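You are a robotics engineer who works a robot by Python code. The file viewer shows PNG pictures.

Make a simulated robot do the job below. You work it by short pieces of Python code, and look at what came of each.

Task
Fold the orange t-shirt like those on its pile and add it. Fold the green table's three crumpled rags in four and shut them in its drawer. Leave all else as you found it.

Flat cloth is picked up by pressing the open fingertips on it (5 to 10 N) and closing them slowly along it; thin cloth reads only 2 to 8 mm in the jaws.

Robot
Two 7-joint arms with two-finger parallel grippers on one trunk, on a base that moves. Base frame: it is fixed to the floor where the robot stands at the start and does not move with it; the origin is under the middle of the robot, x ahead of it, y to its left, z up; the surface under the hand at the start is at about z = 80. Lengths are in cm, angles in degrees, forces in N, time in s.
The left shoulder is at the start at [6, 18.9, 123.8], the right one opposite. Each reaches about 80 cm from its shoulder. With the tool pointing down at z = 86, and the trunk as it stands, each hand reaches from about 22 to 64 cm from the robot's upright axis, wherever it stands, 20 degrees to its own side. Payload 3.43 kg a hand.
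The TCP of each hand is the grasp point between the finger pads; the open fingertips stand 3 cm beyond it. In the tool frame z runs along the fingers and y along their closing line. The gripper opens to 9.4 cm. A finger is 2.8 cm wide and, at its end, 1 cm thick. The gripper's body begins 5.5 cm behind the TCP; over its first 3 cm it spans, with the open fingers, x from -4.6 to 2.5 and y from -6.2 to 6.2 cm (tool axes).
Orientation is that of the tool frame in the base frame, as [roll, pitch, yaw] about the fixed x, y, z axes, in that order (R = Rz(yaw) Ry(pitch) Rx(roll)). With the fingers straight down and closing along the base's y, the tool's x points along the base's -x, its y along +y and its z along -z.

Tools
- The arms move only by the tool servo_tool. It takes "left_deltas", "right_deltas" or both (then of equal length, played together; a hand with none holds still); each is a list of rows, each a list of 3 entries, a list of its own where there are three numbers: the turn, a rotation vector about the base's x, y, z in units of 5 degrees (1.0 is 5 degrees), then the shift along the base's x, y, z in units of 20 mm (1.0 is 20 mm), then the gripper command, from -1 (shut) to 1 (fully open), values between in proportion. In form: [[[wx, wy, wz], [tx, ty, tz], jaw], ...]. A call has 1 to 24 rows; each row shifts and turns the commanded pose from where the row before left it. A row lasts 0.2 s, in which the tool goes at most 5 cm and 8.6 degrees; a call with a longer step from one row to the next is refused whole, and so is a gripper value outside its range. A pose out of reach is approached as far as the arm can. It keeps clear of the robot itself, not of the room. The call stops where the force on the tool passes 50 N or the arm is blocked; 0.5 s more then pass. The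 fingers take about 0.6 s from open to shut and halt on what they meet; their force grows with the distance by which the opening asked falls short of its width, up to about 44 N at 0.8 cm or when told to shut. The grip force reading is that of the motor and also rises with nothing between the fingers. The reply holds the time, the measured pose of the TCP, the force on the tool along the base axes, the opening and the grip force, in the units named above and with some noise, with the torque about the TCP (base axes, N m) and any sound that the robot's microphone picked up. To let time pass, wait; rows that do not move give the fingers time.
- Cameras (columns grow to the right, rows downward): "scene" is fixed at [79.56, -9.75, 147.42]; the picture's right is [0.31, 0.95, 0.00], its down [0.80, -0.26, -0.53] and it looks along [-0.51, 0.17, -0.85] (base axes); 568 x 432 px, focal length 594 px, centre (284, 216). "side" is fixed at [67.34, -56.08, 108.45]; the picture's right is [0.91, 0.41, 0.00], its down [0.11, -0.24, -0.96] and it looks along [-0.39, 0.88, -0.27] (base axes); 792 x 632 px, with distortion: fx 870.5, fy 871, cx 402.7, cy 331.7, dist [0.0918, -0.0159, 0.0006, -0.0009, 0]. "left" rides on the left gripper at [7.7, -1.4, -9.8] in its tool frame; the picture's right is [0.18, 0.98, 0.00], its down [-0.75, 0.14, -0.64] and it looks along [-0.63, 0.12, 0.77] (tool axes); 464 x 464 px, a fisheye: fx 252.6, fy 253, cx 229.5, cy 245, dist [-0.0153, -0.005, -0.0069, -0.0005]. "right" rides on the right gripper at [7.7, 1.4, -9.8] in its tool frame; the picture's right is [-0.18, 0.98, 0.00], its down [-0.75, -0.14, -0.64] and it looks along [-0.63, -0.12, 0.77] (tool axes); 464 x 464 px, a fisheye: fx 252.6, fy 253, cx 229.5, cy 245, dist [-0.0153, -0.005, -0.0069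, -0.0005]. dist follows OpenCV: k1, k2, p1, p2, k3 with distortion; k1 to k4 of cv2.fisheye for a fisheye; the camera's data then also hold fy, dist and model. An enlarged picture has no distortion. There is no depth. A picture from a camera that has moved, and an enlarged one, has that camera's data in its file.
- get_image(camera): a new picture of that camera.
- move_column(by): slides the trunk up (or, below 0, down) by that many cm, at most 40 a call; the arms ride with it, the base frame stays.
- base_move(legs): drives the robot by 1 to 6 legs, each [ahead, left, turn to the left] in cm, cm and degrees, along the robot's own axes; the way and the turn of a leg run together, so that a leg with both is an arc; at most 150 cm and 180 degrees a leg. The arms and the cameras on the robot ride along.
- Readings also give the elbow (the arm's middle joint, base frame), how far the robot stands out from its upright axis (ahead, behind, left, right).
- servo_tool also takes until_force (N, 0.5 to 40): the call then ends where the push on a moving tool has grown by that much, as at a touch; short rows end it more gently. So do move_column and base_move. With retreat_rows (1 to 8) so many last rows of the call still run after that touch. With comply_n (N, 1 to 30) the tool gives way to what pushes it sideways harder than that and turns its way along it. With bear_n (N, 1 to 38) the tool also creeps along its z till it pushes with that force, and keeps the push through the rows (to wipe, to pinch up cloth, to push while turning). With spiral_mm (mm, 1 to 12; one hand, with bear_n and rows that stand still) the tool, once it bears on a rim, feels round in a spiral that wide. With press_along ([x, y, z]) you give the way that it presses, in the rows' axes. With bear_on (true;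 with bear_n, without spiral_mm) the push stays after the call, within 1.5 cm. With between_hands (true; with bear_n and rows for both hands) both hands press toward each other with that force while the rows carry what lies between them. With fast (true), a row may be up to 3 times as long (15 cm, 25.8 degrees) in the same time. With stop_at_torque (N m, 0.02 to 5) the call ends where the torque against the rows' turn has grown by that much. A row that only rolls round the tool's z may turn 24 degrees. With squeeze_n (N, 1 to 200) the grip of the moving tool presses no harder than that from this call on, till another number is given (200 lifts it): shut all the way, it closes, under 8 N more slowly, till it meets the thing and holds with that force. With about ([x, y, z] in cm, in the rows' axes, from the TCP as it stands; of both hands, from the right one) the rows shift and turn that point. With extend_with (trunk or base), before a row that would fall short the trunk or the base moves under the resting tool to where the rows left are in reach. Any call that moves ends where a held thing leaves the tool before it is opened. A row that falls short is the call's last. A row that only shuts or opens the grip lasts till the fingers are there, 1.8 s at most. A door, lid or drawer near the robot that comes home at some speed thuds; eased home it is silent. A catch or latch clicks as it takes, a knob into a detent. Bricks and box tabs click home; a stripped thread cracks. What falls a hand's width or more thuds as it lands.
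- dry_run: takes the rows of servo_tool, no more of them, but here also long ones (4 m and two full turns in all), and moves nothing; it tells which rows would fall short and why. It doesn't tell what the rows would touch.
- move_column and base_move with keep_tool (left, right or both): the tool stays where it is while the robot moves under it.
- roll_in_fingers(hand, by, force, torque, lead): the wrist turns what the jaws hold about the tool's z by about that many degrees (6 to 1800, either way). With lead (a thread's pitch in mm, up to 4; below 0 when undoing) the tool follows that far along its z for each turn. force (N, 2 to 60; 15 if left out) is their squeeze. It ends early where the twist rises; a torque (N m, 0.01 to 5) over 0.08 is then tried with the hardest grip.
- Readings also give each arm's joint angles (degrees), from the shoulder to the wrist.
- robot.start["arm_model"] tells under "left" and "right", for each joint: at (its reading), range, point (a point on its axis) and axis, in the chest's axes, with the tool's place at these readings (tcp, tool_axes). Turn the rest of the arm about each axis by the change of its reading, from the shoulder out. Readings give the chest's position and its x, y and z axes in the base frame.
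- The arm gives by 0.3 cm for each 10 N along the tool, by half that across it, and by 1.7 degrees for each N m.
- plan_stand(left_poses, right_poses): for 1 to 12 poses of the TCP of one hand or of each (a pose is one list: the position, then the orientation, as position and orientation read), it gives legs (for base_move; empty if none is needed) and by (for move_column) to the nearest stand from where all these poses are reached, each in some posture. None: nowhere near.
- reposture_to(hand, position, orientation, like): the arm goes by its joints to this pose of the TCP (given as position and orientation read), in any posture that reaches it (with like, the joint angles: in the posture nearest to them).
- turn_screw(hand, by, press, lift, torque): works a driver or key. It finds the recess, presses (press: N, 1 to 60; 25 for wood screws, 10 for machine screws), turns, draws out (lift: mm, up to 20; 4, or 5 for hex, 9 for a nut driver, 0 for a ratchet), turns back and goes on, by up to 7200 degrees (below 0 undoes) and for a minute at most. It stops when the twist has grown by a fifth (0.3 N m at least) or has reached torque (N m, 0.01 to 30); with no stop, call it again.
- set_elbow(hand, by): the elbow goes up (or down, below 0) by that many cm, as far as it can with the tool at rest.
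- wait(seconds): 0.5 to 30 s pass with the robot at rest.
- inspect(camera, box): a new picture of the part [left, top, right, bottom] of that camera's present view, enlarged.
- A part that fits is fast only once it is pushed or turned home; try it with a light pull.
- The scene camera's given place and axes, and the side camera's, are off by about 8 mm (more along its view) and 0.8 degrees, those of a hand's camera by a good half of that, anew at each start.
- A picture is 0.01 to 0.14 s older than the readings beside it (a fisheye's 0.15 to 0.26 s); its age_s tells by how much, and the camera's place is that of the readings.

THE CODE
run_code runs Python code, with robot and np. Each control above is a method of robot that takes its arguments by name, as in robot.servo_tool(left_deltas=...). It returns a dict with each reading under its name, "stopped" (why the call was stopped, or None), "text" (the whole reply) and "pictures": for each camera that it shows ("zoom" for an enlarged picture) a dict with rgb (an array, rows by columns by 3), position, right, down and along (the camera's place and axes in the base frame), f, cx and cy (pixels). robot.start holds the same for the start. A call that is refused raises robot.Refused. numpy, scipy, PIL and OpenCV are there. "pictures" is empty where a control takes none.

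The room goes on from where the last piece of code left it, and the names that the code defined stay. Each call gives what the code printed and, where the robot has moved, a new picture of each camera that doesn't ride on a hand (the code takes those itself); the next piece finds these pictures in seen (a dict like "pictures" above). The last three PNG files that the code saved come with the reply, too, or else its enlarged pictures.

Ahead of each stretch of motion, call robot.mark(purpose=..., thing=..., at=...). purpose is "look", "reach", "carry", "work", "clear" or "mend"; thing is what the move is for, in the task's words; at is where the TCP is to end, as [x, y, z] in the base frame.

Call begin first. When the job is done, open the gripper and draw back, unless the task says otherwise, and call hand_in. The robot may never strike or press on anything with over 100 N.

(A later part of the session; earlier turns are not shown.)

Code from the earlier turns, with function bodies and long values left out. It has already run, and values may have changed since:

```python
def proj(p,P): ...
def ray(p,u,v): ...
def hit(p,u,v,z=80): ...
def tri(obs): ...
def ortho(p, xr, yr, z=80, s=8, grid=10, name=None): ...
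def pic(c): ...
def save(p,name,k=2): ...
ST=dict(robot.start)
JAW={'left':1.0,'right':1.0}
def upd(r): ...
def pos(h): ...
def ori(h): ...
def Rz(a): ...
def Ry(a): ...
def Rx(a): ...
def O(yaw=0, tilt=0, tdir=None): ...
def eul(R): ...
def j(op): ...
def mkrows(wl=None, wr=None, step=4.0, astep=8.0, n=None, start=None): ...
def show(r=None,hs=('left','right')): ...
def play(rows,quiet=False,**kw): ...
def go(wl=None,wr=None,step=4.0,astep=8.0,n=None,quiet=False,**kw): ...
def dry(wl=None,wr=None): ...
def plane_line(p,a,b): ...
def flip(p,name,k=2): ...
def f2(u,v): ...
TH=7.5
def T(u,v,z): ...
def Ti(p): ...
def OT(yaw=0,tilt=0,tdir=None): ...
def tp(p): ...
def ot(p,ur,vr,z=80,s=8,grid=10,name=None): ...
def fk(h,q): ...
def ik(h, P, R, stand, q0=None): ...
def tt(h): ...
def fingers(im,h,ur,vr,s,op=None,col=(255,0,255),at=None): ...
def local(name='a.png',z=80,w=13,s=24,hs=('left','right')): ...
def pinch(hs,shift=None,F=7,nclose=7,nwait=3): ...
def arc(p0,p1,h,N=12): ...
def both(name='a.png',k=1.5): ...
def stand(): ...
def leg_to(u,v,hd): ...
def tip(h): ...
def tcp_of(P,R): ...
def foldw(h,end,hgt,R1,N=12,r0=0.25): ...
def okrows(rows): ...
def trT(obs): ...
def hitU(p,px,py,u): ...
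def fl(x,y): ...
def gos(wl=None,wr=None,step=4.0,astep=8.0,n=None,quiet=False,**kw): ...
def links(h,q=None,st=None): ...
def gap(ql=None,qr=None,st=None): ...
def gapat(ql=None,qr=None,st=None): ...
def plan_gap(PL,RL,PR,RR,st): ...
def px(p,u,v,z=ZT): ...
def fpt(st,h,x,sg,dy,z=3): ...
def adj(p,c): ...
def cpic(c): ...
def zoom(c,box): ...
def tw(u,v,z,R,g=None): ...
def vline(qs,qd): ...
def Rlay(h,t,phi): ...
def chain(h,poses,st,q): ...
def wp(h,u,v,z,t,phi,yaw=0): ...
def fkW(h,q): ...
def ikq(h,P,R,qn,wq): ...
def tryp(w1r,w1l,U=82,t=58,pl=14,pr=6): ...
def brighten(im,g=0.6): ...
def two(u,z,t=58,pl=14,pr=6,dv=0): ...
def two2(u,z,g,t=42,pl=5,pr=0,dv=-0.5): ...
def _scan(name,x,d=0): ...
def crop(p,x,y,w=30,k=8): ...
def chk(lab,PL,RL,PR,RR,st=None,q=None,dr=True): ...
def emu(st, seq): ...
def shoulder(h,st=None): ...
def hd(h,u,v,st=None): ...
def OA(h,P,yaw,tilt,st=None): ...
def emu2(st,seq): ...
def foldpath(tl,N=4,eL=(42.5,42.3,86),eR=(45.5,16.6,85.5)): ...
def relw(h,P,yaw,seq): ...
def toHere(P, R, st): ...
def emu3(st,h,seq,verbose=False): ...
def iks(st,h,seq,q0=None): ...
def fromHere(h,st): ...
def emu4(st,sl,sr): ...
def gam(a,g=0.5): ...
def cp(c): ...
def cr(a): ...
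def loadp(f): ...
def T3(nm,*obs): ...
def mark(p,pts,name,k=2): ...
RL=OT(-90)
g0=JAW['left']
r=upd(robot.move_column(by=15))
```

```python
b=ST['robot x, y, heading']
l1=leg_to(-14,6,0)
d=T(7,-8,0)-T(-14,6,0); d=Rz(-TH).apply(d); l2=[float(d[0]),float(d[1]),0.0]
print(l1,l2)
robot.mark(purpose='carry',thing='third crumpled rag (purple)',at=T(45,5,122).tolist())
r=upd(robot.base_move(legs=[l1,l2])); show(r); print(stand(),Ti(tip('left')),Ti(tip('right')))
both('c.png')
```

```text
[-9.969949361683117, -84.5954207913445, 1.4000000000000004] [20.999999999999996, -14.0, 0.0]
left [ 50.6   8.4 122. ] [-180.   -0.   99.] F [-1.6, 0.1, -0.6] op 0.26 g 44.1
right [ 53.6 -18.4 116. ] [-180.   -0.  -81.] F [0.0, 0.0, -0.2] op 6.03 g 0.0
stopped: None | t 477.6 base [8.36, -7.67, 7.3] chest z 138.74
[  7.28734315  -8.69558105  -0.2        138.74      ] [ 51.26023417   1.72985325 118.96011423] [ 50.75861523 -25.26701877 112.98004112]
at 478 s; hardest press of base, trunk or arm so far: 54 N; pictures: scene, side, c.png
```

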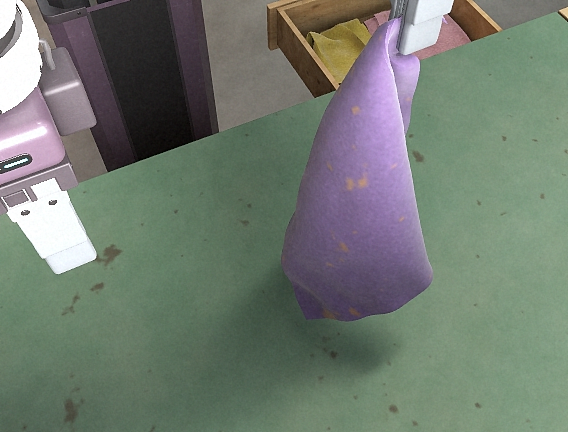

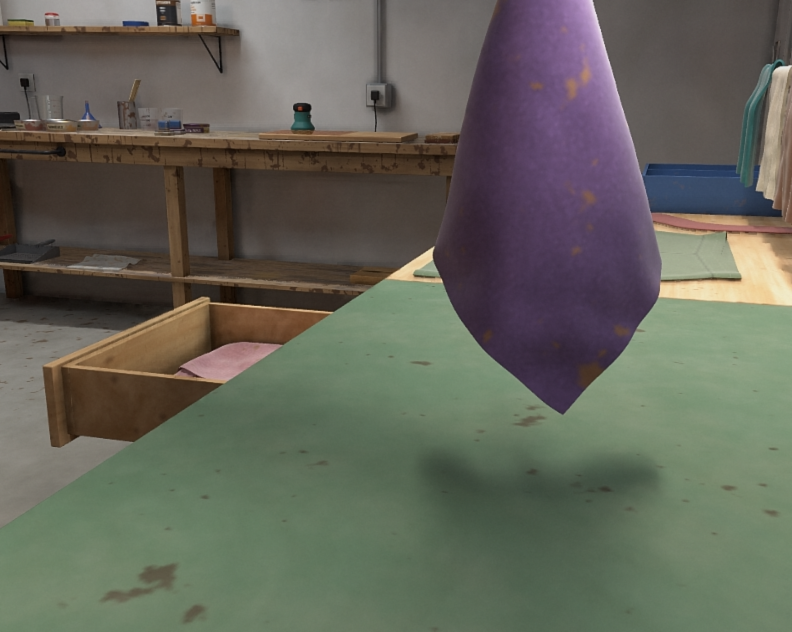

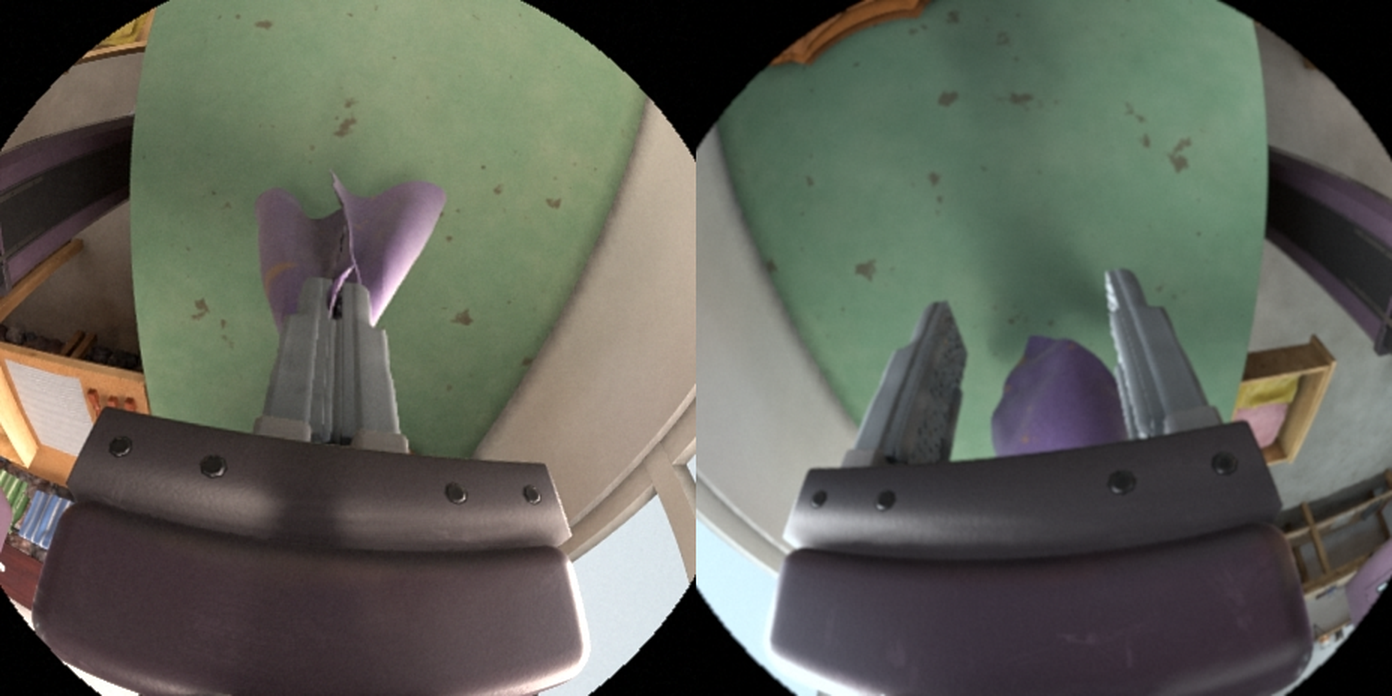

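```python
z=zoom('left',[165,100,305,240]); save(z,'a.png',2.2)
print(ST['left_joint angles'],ST['right_joint angles'])
RG=OT(90,58,90)
def pth(Lp,Dp):
    Dp=np.array(Dp,float); a=Ti(RG.apply([0,0,1]))
    wl=[tw(49,3,119,OT(-150),-1),tw(47,5,119,OT(-210),-1),tw(*Lp,OT(-270),-1),tw(*Lp,OT(-270),-1)]
    wr=[tw(48,-23,107,OT(90,20,90),j(4)),tw(46,-19,101,OT(90,42,90),j(4)),tw(*(Dp-a*9),RG,j(4)),tw(*(Dp+a*2),RG,j(4))]
    return wl,wr
wl,wr=pth((45,6,119),(45,-2,93))
r=dry(wl,wr)
q=[None,None]
for a_,b_ in zip(wl,wr):
    chk('',Ti(a_[0]+a_[1].apply([0,0,3])),a_[1],Ti(b_[0]+b_[1].apply([0,0,3])),b_[1],q=q)
```

```text
[-12.5, 14.8, 36.3, 89.7, -0.7, 39.1, -75.3] [-4.3, 35.9, 10.6, 110.0, -0.9, 23.4, -86.2]
left hand would fall short: row 2, 3, 4 (row 2: joint 7 at its end (1 is at the shoulder); short by 1.3 cm and 27.0 degrees; another posture of the arm reaches the last pose; with extend_with the robot looks for a place from which the rows are in reach)
right hand would fall short: row 3, 4 (row 3: joint 6, 7 at its end (1 is at the shoulder); short by 0.6 cm and 3.0 degrees; another posture of the arm reaches the last pose; with extend_with the robot looks for a place from which the rows are in reach)
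 0.6 [ -12.   16.   30.   99.   -2.   34. -135.] 0.0 [   5.   43.   18.  107.   57.   24. -151.] 29.0
 3.5 [ -14.   35.  -12.  135.  -25.   20. -170.] 0.1 [  12.   47.   47.   79.   70.   44. -170.] 31.4
 2.4 [  -3.   39.  -23.  143. -162.  -20. -103.] 1.9 [   1.   52.   65.   55.   83.   53. -170.] 28.3
 2.4 [  -3.   33.  -12.  137. -162.  -20. -103.] 0.8 [ -14.   69.   82.    8.   90.   53. -155.] 28.0
at 481 s; hardest press of base, trunk or arm so far: 54 N; pictures: scene, side, a.png
```

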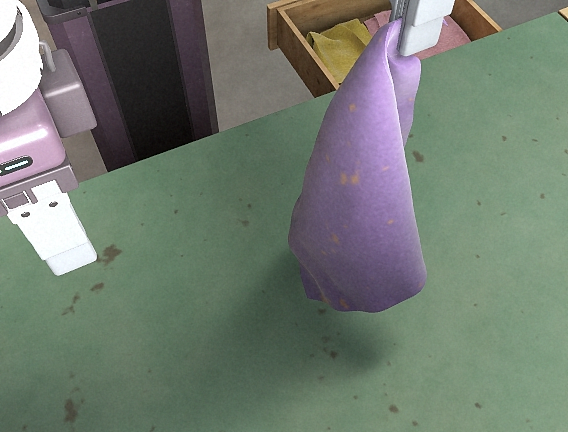

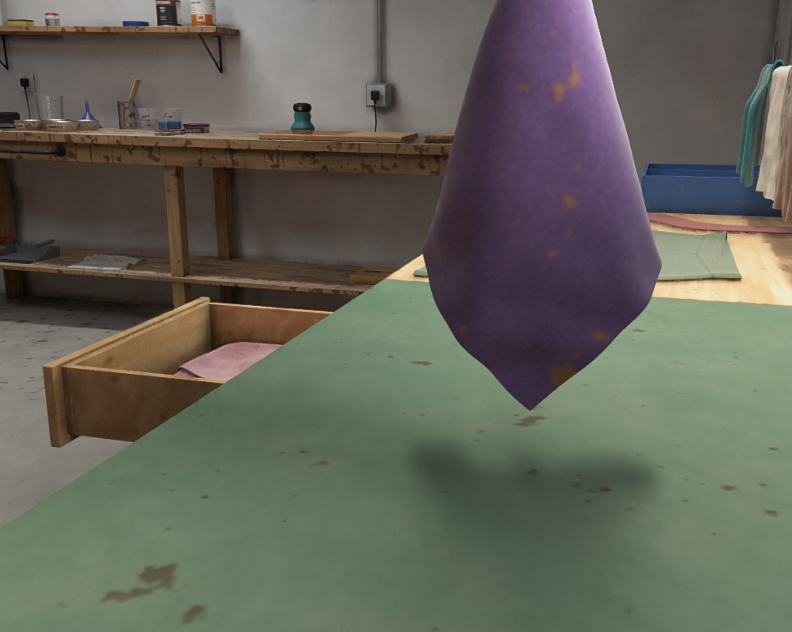

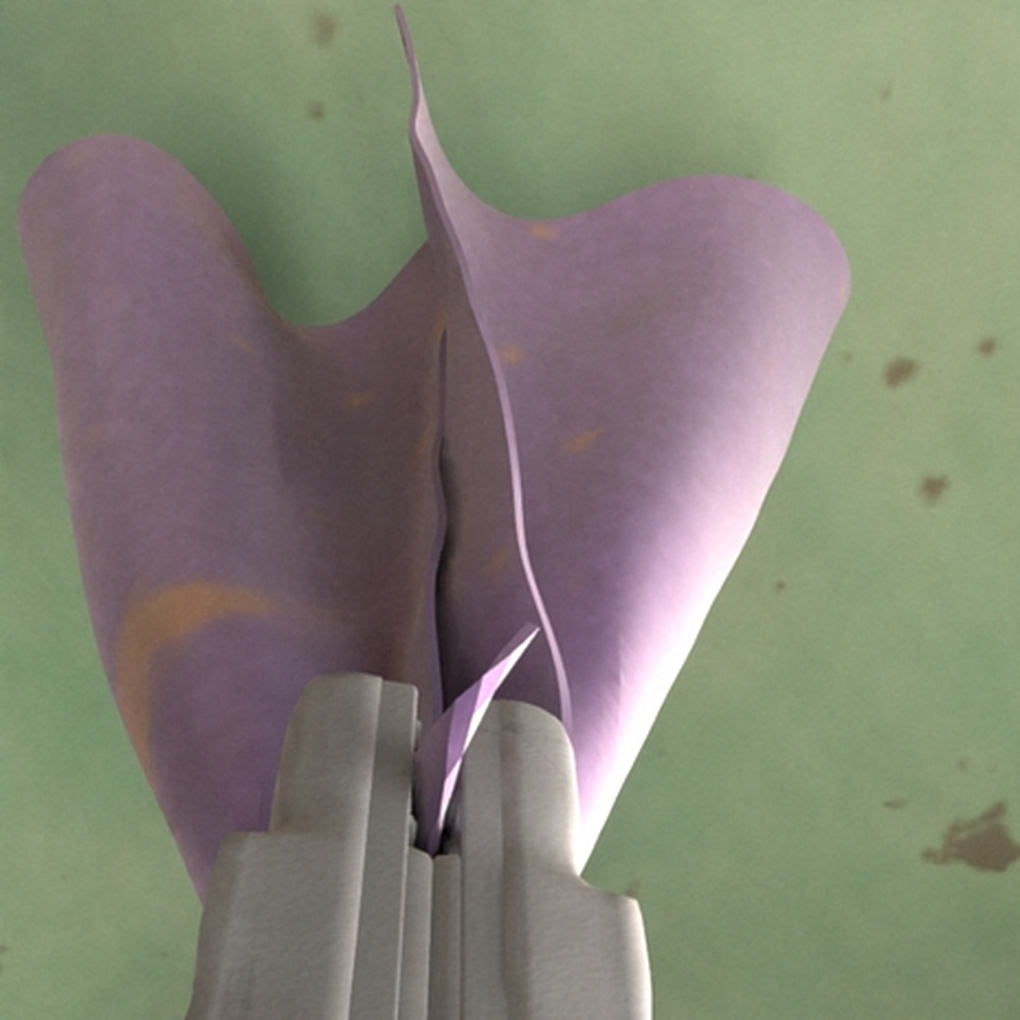

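```python
o=np.array(z['position']); w_=ray(z,398/2.2,8/2.2); c=tip('left')
for Lr in (24,25.5,27):
    bq=np.dot(o-c,w_); t_=-bq+np.sqrt(bq*bq-np.dot(o-c,o-c)+Lr**2); print(Lr,(Ti(o+w_*t_)-Ti(c)).round(1))
sd=cp('side'); sc=cp('scene')
def pth(Lp,yawL,hdg,t=58):
    Dp=np.array(Lp)+[-8*np.cos(np.radians(hdg)),-8*np.sin(np.radians(hdg)),-24.5]; RG=OT(hdg,t,hdg); a=Ti(RG.apply([0,0,1]))
    P0=Ti(tip('right')); P3=Dp-a*8
    wl=[tw(*(Ti(tip('left'))*(1-s)+np.array(Lp)*s),OT(-90+(yawL+90)*s),-1) for s in (1/3,2/3,1,1)]
    wr=[]
    for s in (1/3,2/3,1):
        P=P0*(1-s)+P3*s; wr.append(tw(*P,OA('right',P,90+(hdg-90)*s,t*s),j(6)))
    wr.append(tw(*(Dp+a*2.5),RG,j(6)))
    return wl,wr
for Lp in [(54,13,119),(52,15,119)]:
    hdg=hd('right',Lp[0],Lp[1]); print(hdg)
    wl,wr=pth(Lp,90-(90-hdg),hdg); r=dry(wl,wr); q=[None,None]
    for a_,b_ in zip(wl,wr):
        chk('',Ti(a_[0]+a_[1].apply([0,0,3])),a_[1],Ti(b_[0]+b_[1].apply([0,0,3])),b_[1],q=q)
```

```text
24 [ -2.3   3.8 -23.6]
25.5 [ -2.3   3.7 -25.1]
27 [ -2.3   3.5 -26.7]
44.71700610693828
every row is in reach
 0.0 [ -7.  19.  32.  90.   0.  39. -38.] 0.0 [-18.  31.  29. 115.   0. -15. -57.] 23.7
 0.0 [-1. 22. 27. 92.  0. 39.  1.] 0.0 [-33.  45.  37. 112.   0. -52. -27.] 24.1
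 0.0 [ 4. 26. 23. 92.  0. 40. 41.] 1.1 [-45.  63.  41.  94.  -0. -72.   0.] 25.3
 0.0 [ 4. 25. 23. 92.  0. 40. 41.] 0.5 [-45.  78.  32.  72.   0. -60.   0.] 25.1
47.5255594538817
every row is in reach
 0.0 [ -6.  22.  23.  98.   0.  36. -38.] 0.0 [-19.  23.  42. 107.   0. -12. -57.] 24.0
 0.0 [  1.  25.  17. 102.   0.  35.   1.] 0.1 [-35.  36.  50. 104.  -0. -49. -27.] 25.1
 0.0 [  7.  28.  14. 103.   0.  36.  40.] 0.0 [-48.  54.  62.  78.   0. -71.   0.] 24.6
 0.0 [  7.  28.  14. 103.   0.  36.  40.] 0.0 [-48.  74.  45.  59.   0. -56.   0.] 25.6
at 484 s; hardest press of base, trunk or arm so far: 54 N; pictures: scene, side
```

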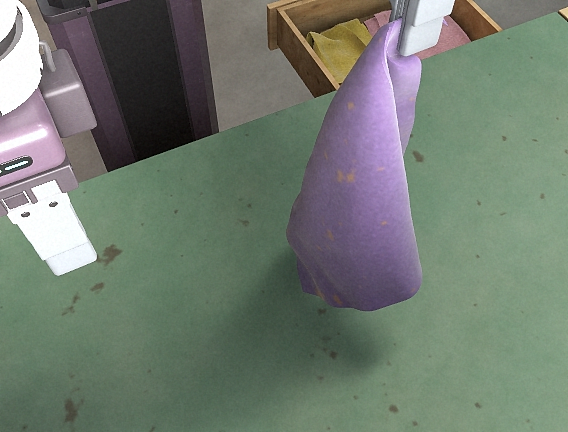

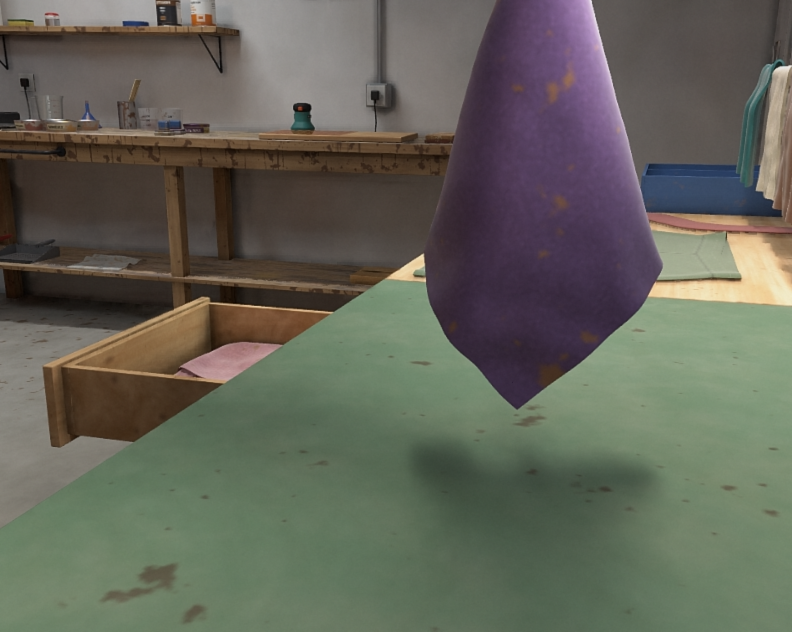

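```python
Lp=np.array([53,12,119.]); hdg=hd('right',Lp[0],Lp[1]); tG=66
RG=OT(hdg,tG,hdg); aG=Ti(RG.apply([0,0,1]))
Dp=Lp+[-4*np.cos(np.radians(hdg)),-4*np.sin(np.radians(hdg)),-24]
P0=Ti(tip('right')); P3=Dp-aG*9; L0_=Ti(tip('left'))
S=(0.25,0.5,0.75,1)
wl=[tw(*(L0_*(1-s)+Lp*s),OT(-90+128*s),-1) for s in S]
wr=[tw(*(P0*(1-s)+P3*s),OA('right',P0*(1-s)+P3*s,90+(hdg-90)*s,tG*s),j(5)) for s in S[:3]]+[tw(*P3,RG,j(5))]
print(hdg,Dp,P3)
robot.mark(purpose='reach',thing='second corner of the purple rag',at=T(*Dp).tolist())
gos(wl,wr,step=3,astep=6); print(gap())
both('c.png')
```

```text
44.70989173758795 [50.15728789  9.18593037 95.        ] [44.31415774  3.40167419 98.66062979]
left [ 50.8  18.8 122. ] [ 180.   -0. -135.] F [-1.6, 0.0, -0.4] op 0.26 g 44.0
right [ 41.7   7.  100. ] [-179.   66. -127.] F [0.2, -0.3, 0.5] op 5.03 g 0.1
stopped: None | t 490.3 base [8.34, -7.66, 7.3] chest z 138.34
26.5
at 491 s; hardest press of base, trunk or arm so far: 54 N; pictures: scene, side, c.png
```

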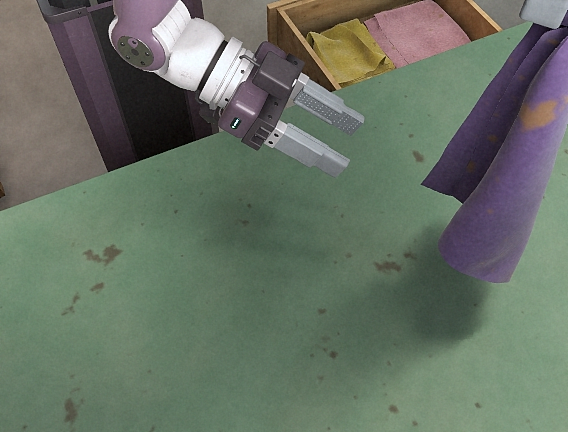

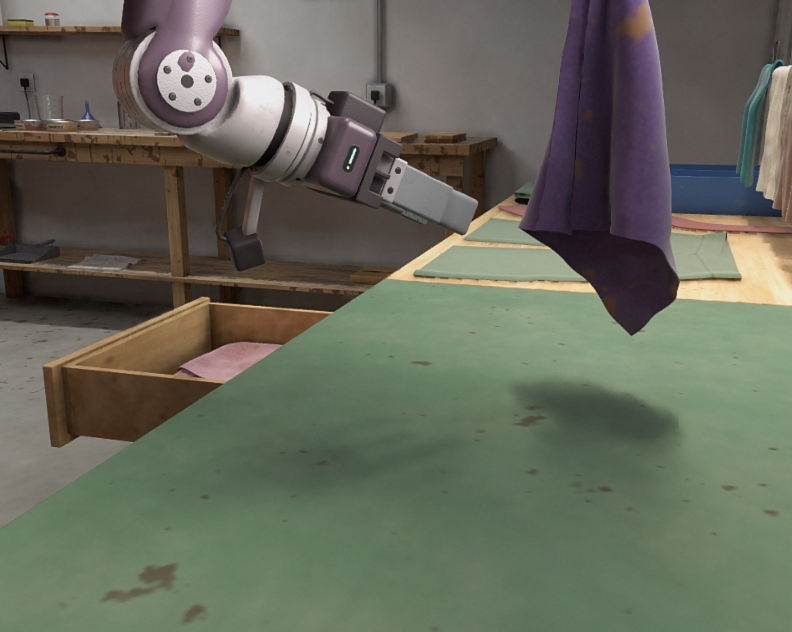

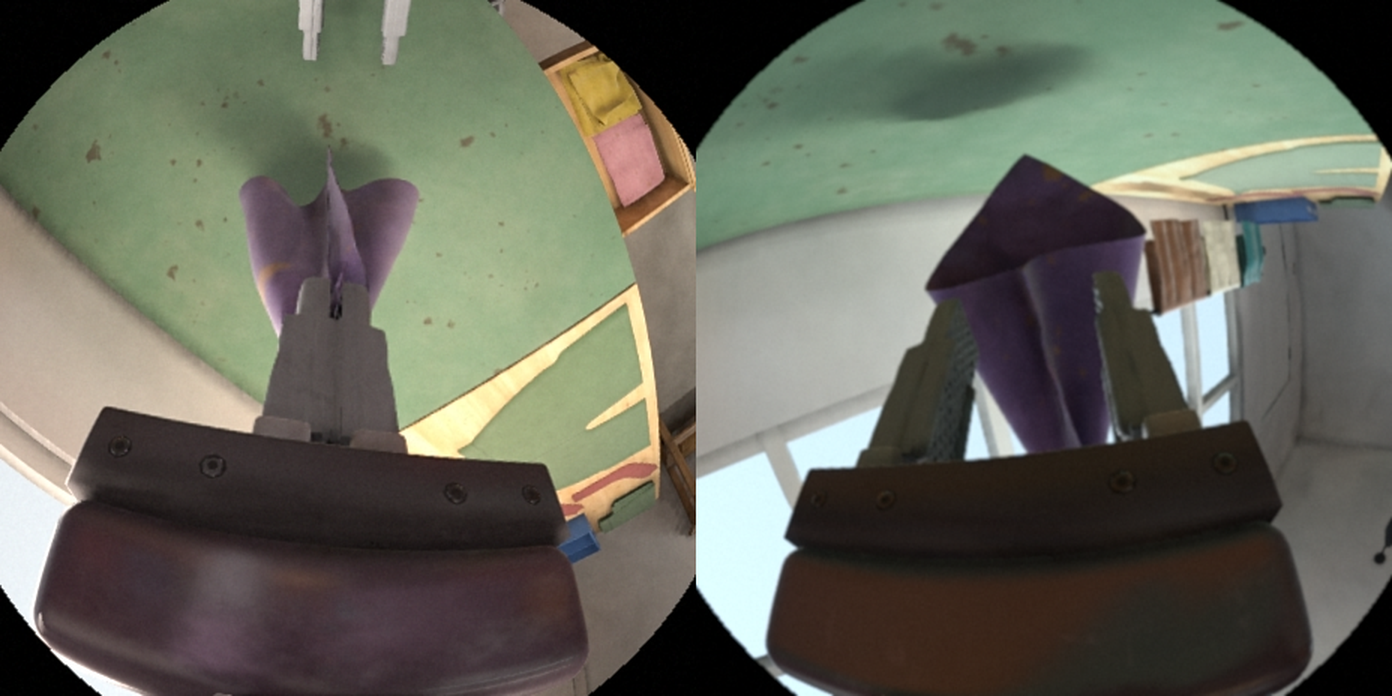

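```python
Gs=zoom('scene',[300,90,500,240]); Gd=zoom('side',[420,150,620,310]); Gl=pic('left')
save(Gs,'a.png',2); save(Gd,'b.png',1.5); save(Gl,'c.png',2)
```

```text
at 492 s; hardest press of base, trunk or arm so far: 54 N; pictures: a.png, b.png, c.png
```

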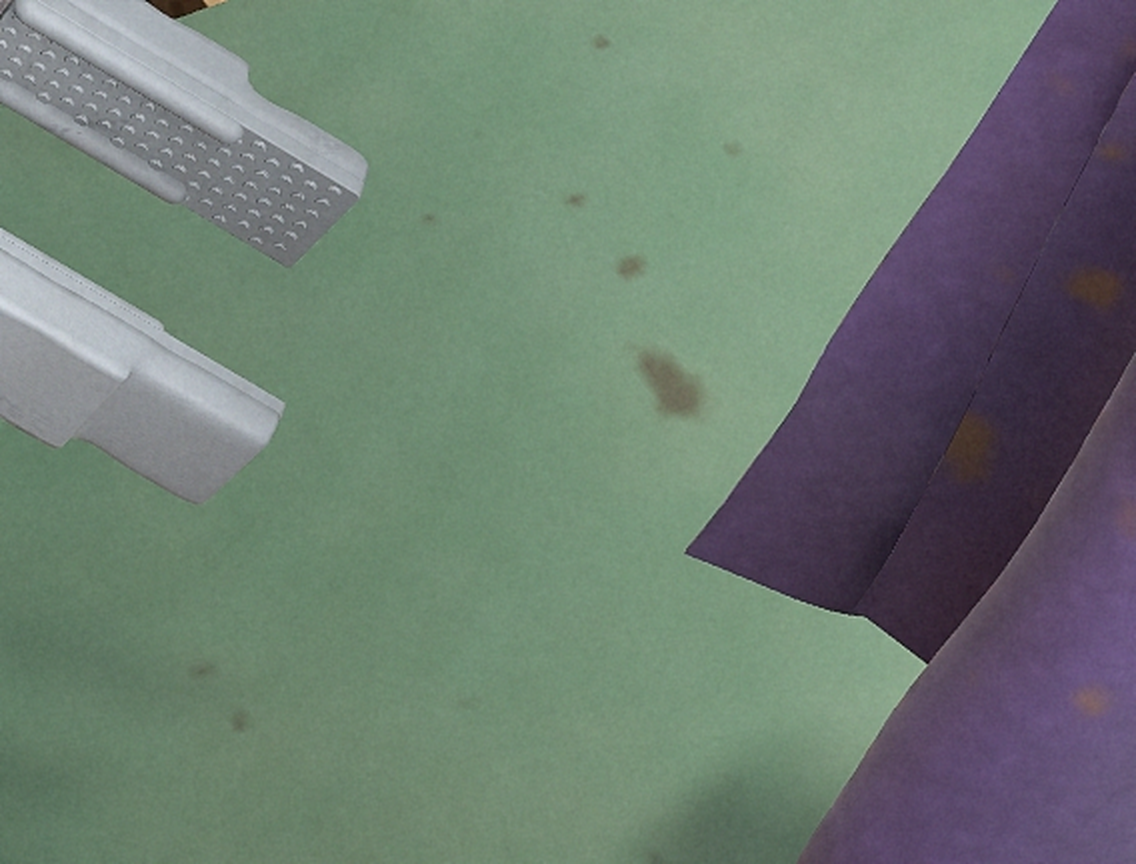

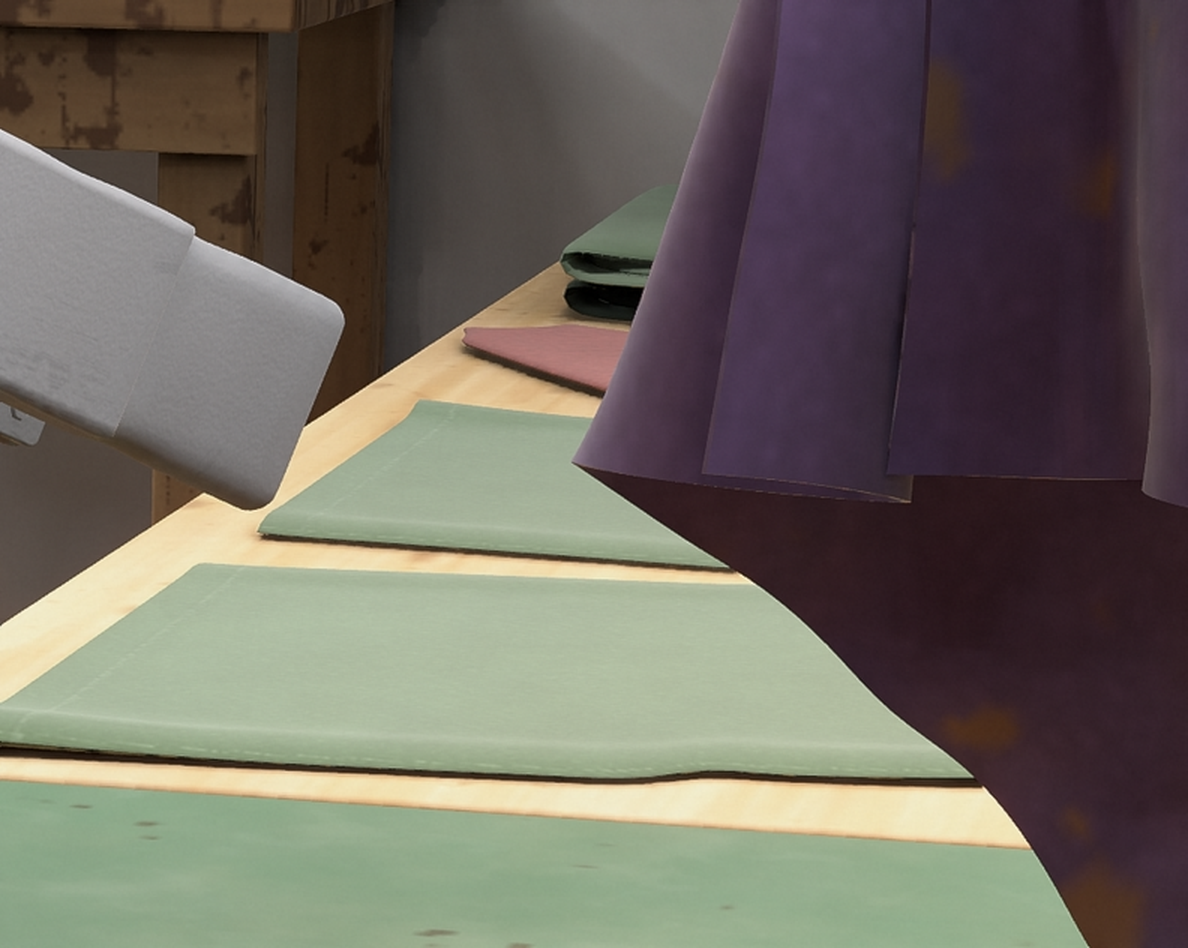

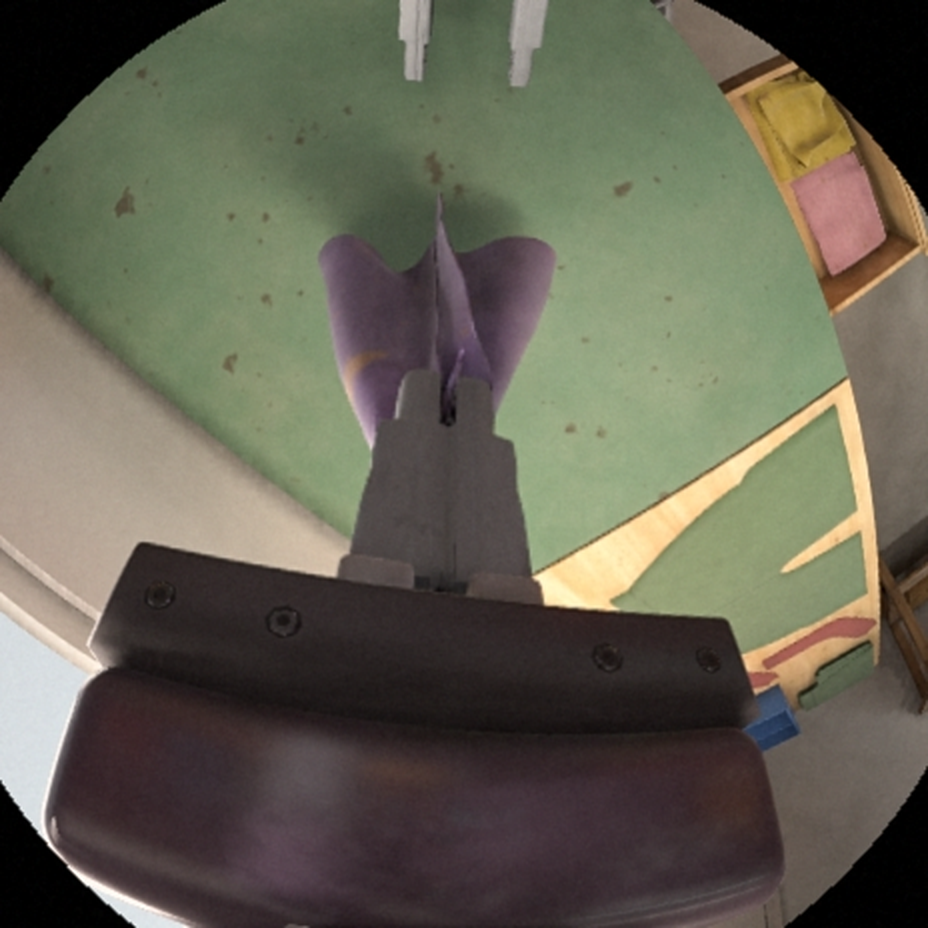

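```python
def t2(a,b):
    X,e=tri([(Gs,a[0]/2,a[1]/2),(Gd,b[0]/1.5,b[1]/1.5)]); return X,np.round(e,2)
XD,e=t2((686,552),(702,473)); print('D',Ti(XD).round(1),e)
XB,e=t2((858,612),(888,474)); print('B',Ti(XB).round(1),e)
# near (outer) finger: upper outer corner and lower outer corner of the tip
X1,e=t2((272,428),(335,312)); print('f top',Ti(X1).round(1),e)
X2,e=t2((200,503),(262,510)); print('f bot',Ti(X2).round(1),e)
Ri=ori('right').inv()
for nm,X in (('D',XD),('B',XB),('f1',X1),('f2',X2)): print(nm,Ri.apply(X-tip('right')).round(2))
print('D-C',np.linalg.norm(XD-tip('left')))
```

```text
D [50.4  8.4 96.7] [0. 0.]
B [52.8 10.6 96.4] [0.01 0.01]
f top [46.5  1.5 99.6] [0.03 0.03]
f bot [45.8  0.6 97.1] [0. 0.]
D [-1.32 -0.91  8.04]
B [-2.45 -1.01 11.14]
f1 [-0.9  -2.95 -0.14]
f2 [ 1.88 -3.14 -0.16]
D-C 22.712685558660755
at 492 s; hardest press of base, trunk or arm so far: 54 N; pictures: none, as the robot has not moved
```

```python
R_=ori('right'); t0=tip('right')
Pa_=Ti(t0+R_.apply([-3.5,-1.3,5])); Pb_=Ti(t0+R_.apply([-3.7,-1.35,9.8]))
gos(None,[tw(*Pa_,RG,j(4)),tw(*Pb_,RG,j(3.5))],step=2)
save(zoom('scene',[360,90,520,210]),'a.png',1.6); save(zoom('side',[480,130,660,280]),'b.png',1.2)
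```

```text
right [49.1 14.5 99.3] [ 179.   66. -129.] F [0.2, -0.4, 0.7] op 3.55 g 0.0
stopped: None | t 494.4 base [8.34, -7.66, 7.3] chest z 138.97
at 495 s; hardest press of base, trunk or arm so far: 54 N; pictures: scene, side, a.png, b.png
```

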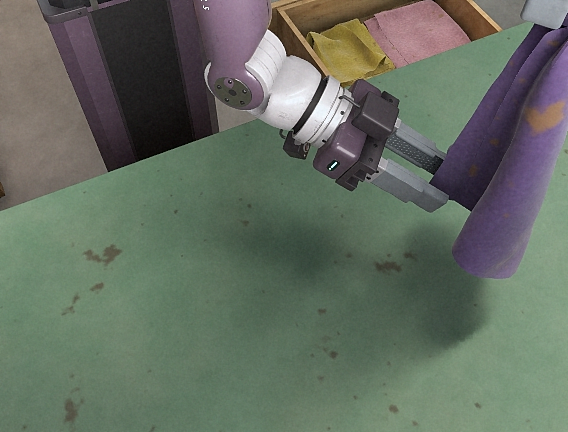

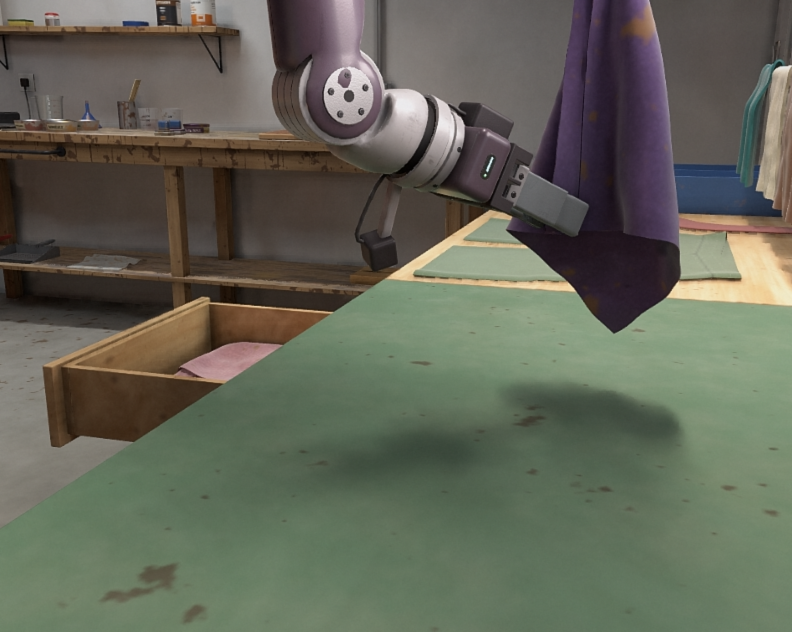

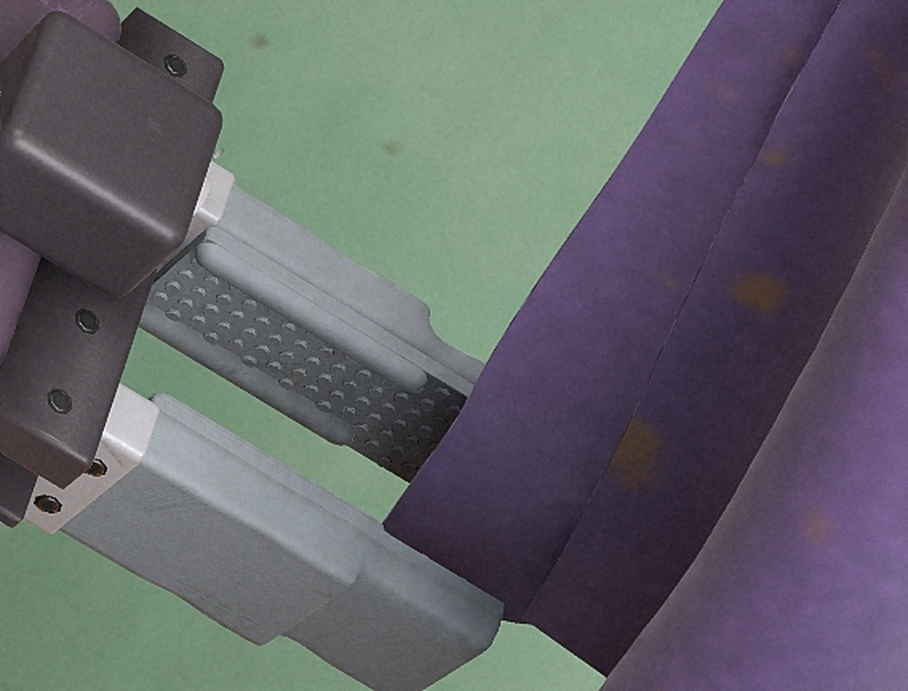

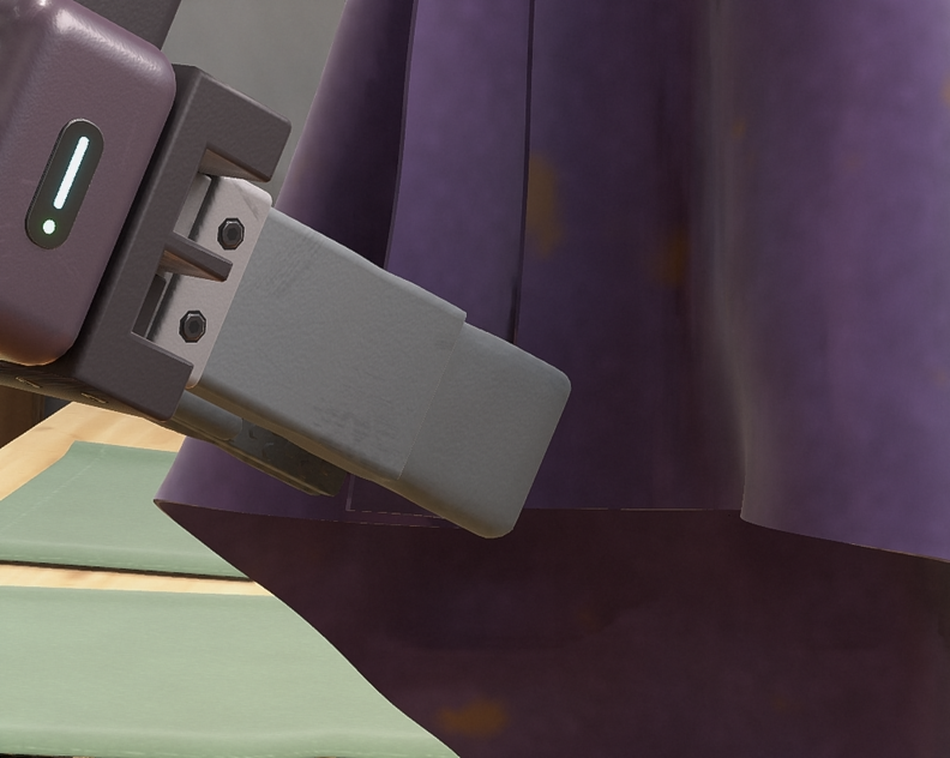

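```python
g0=JAW['right']
r=play({'right':[[[0,0,0],[0,0,0],float(g0+(-1-g0)*(k_+1)/3)] for k_ in range(3)]+[[[0,0,0],[0,0,0],-1.]]})
save(zoom('scene',[360,90,520,210]),'a.png',1.6); save(zoom('side',[480,130,660,280]),'b.png',1.2)
print(np.linalg.norm(tip('left')-tip('right')),Ti(tip('left')),Ti(tip('right')))
```

```text
right [49.1 14.5 99.3] [ 179.   66. -129.] F [-0.1, -0.3, 0.6] op 0.18 g 43.7
stopped: None | t 496.5 base [8.34, -7.66, 7.3] chest z 138.97
21.012671794984243 [ 52.93423552  12.04740724 118.95002285] [52.51355146  9.91587279 98.04997591]
at 497 s; hardest press of base, trunk or arm so far: 54 N; pictures: scene, side, a.png, b.png
```

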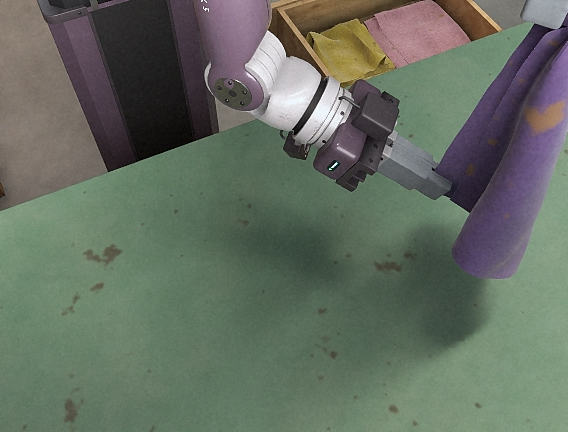

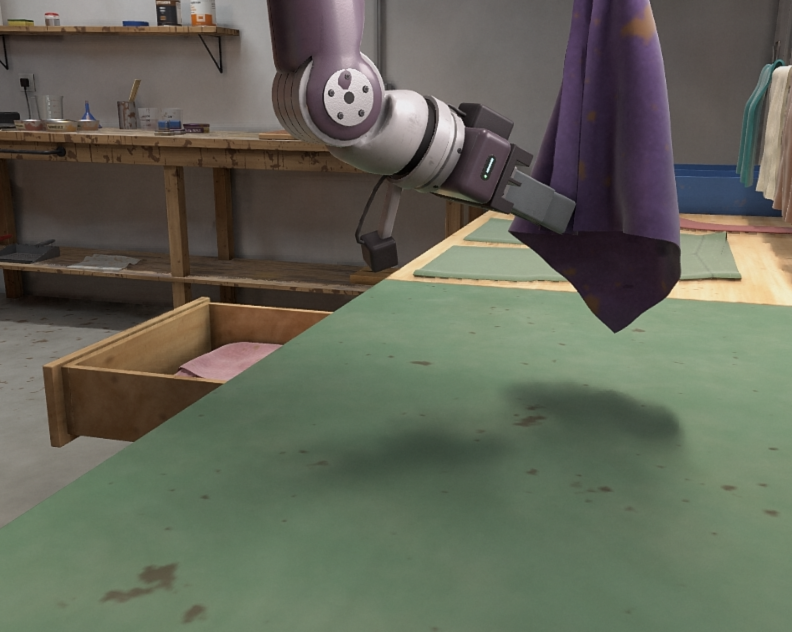

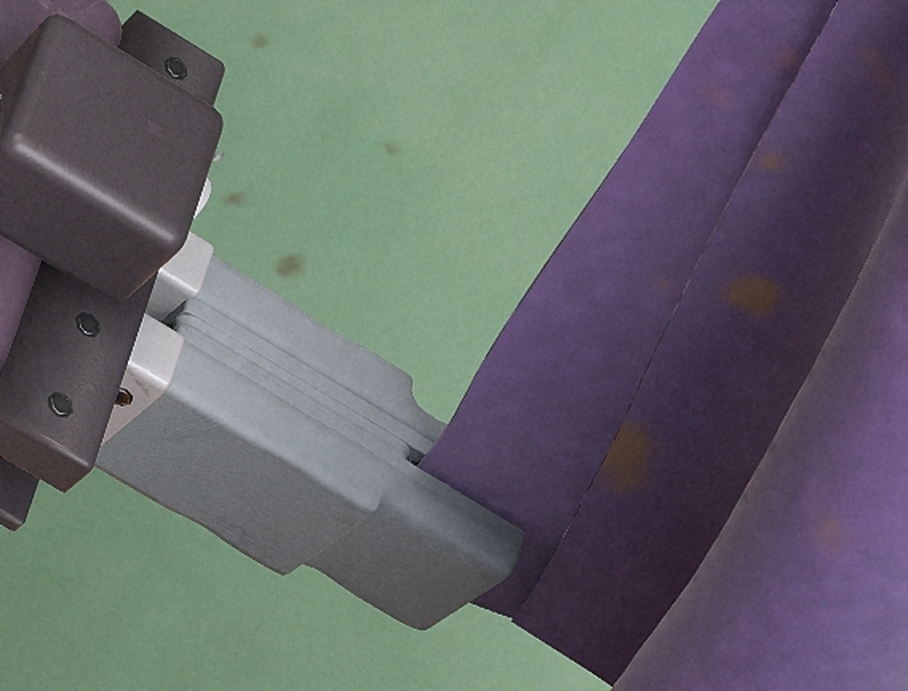

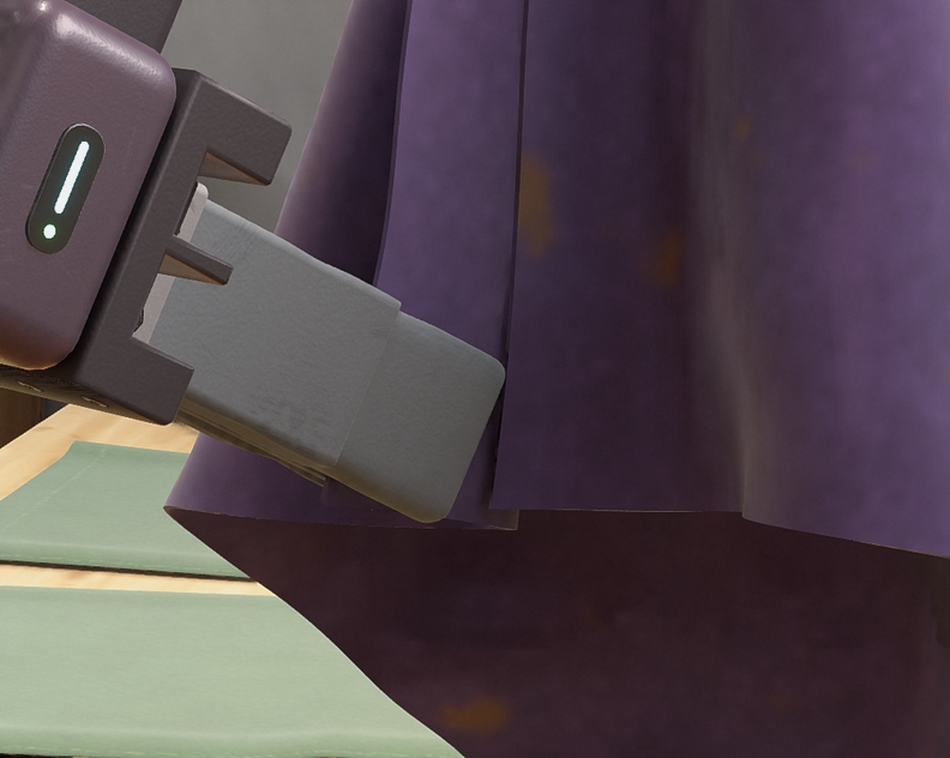

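```python
L0_=Ti(tip('left')); L1_=np.array([56,14.5,117.]); wl=[];wr=[]
for s,th,az,t_,yw,yl in [(0.1,22,230,60,48,45),(0.35,42,240,48,58,72),(0.6,62,252,33,70,105),(0.85,80,264,20,82,135),(1,90,270,15,90,160)]:
    Lq=L0_*(1-s)+L1_*s; th_=np.radians(th); az_=np.radians(az)
    Rq=Lq+21.0*np.array([np.sin(th_)*np.cos(az_),np.sin(th_)*np.sin(az_),-np.cos(th_)])
    wl.append(tw(*Lq,OA('left',Lq,yl,10*s),-1)); wr.append(tw(*Rq,OA('right',Rq,yw,t_),-1))
q=[None,None]
for a_,b_ in zip(wl,wr): chk('',Ti(a_[0]+a_[1].apply([0,0,3])),a_[1],Ti(b_[0]+b_[1].apply([0,0,3])),b_[1],q=q)
print(okrows(mkrows(wl,wr,step=3,astep=7)))
```

```text
0.0 [ 3. 20. 32. 89.  0. 38. 42.] 0.0 [-44.  59.  52.  73.   0. -64.  -4.] 23.1
 0.0 [ 4. 19. 35. 88.  0. 35. 68.] 0.0 [-40.  34.  69.  78.   0. -48. -18.] 23.4
 0.0 [  5.  14.  45.  81.   0.  34. 100.] 0.0 [-33.  23.  54.  94.   0. -24. -37.] 22.5
 0.4 [  5.   9.  54.  75.  -0.  31. 130.] 0.0 [-28.  28.  29.  97.   0.   6. -54.] 21.2
 0.0 [  6.  13.  50.  78.   0.  29. 154.] 0.0 [-26.  34.  16.  95.   0.  20. -64.] 21.7
True
at 497 s; hardest press of base, trunk or arm so far: 54 N; pictures: scene, side
```

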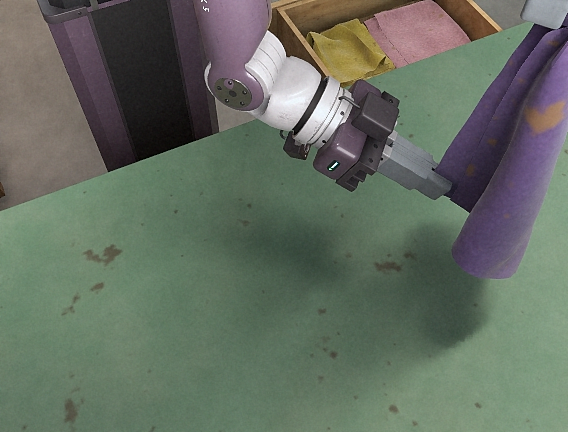

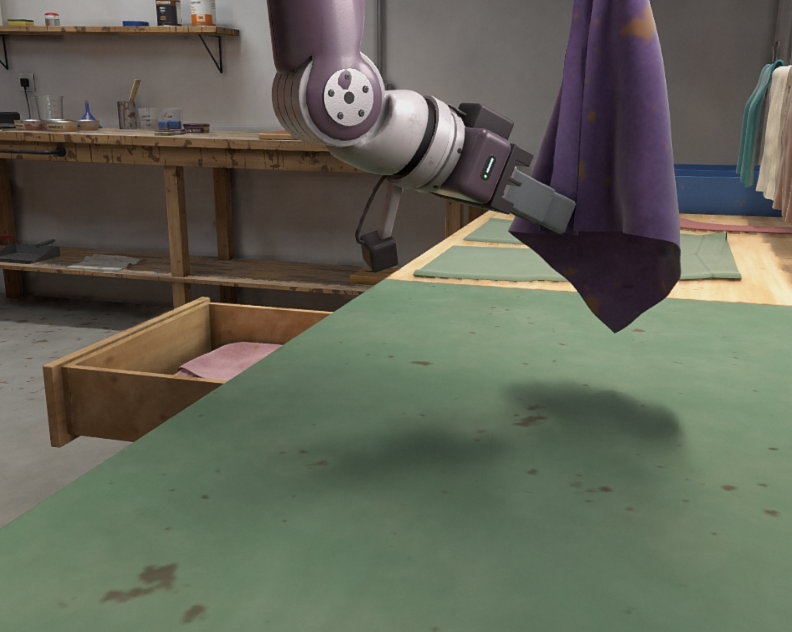

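```python
robot.mark(purpose='work',thing='purple rag',at=T(56,-6.5,120).tolist())
gos(wl,wr,step=3,astep=7); print(gap())
both('c.png')
```

```text
left [ 53.   21.6 120. ] [-176.   -9.  -13.] F [-1.4, 0.3, -0.4] op 0.26 g 43.8
right [ 55.7   0.5 120. ] [-166.    7.  -82.] F [-0.3, 0.2, -0.4] op 0.18 g 43.7
stopped: None | t 501.9 base [8.34, -7.66, 7.3] chest z 138.97
21.2
at 502 s; hardest press of base, trunk or arm so far: 54 N; pictures: scene, side, c.png
```

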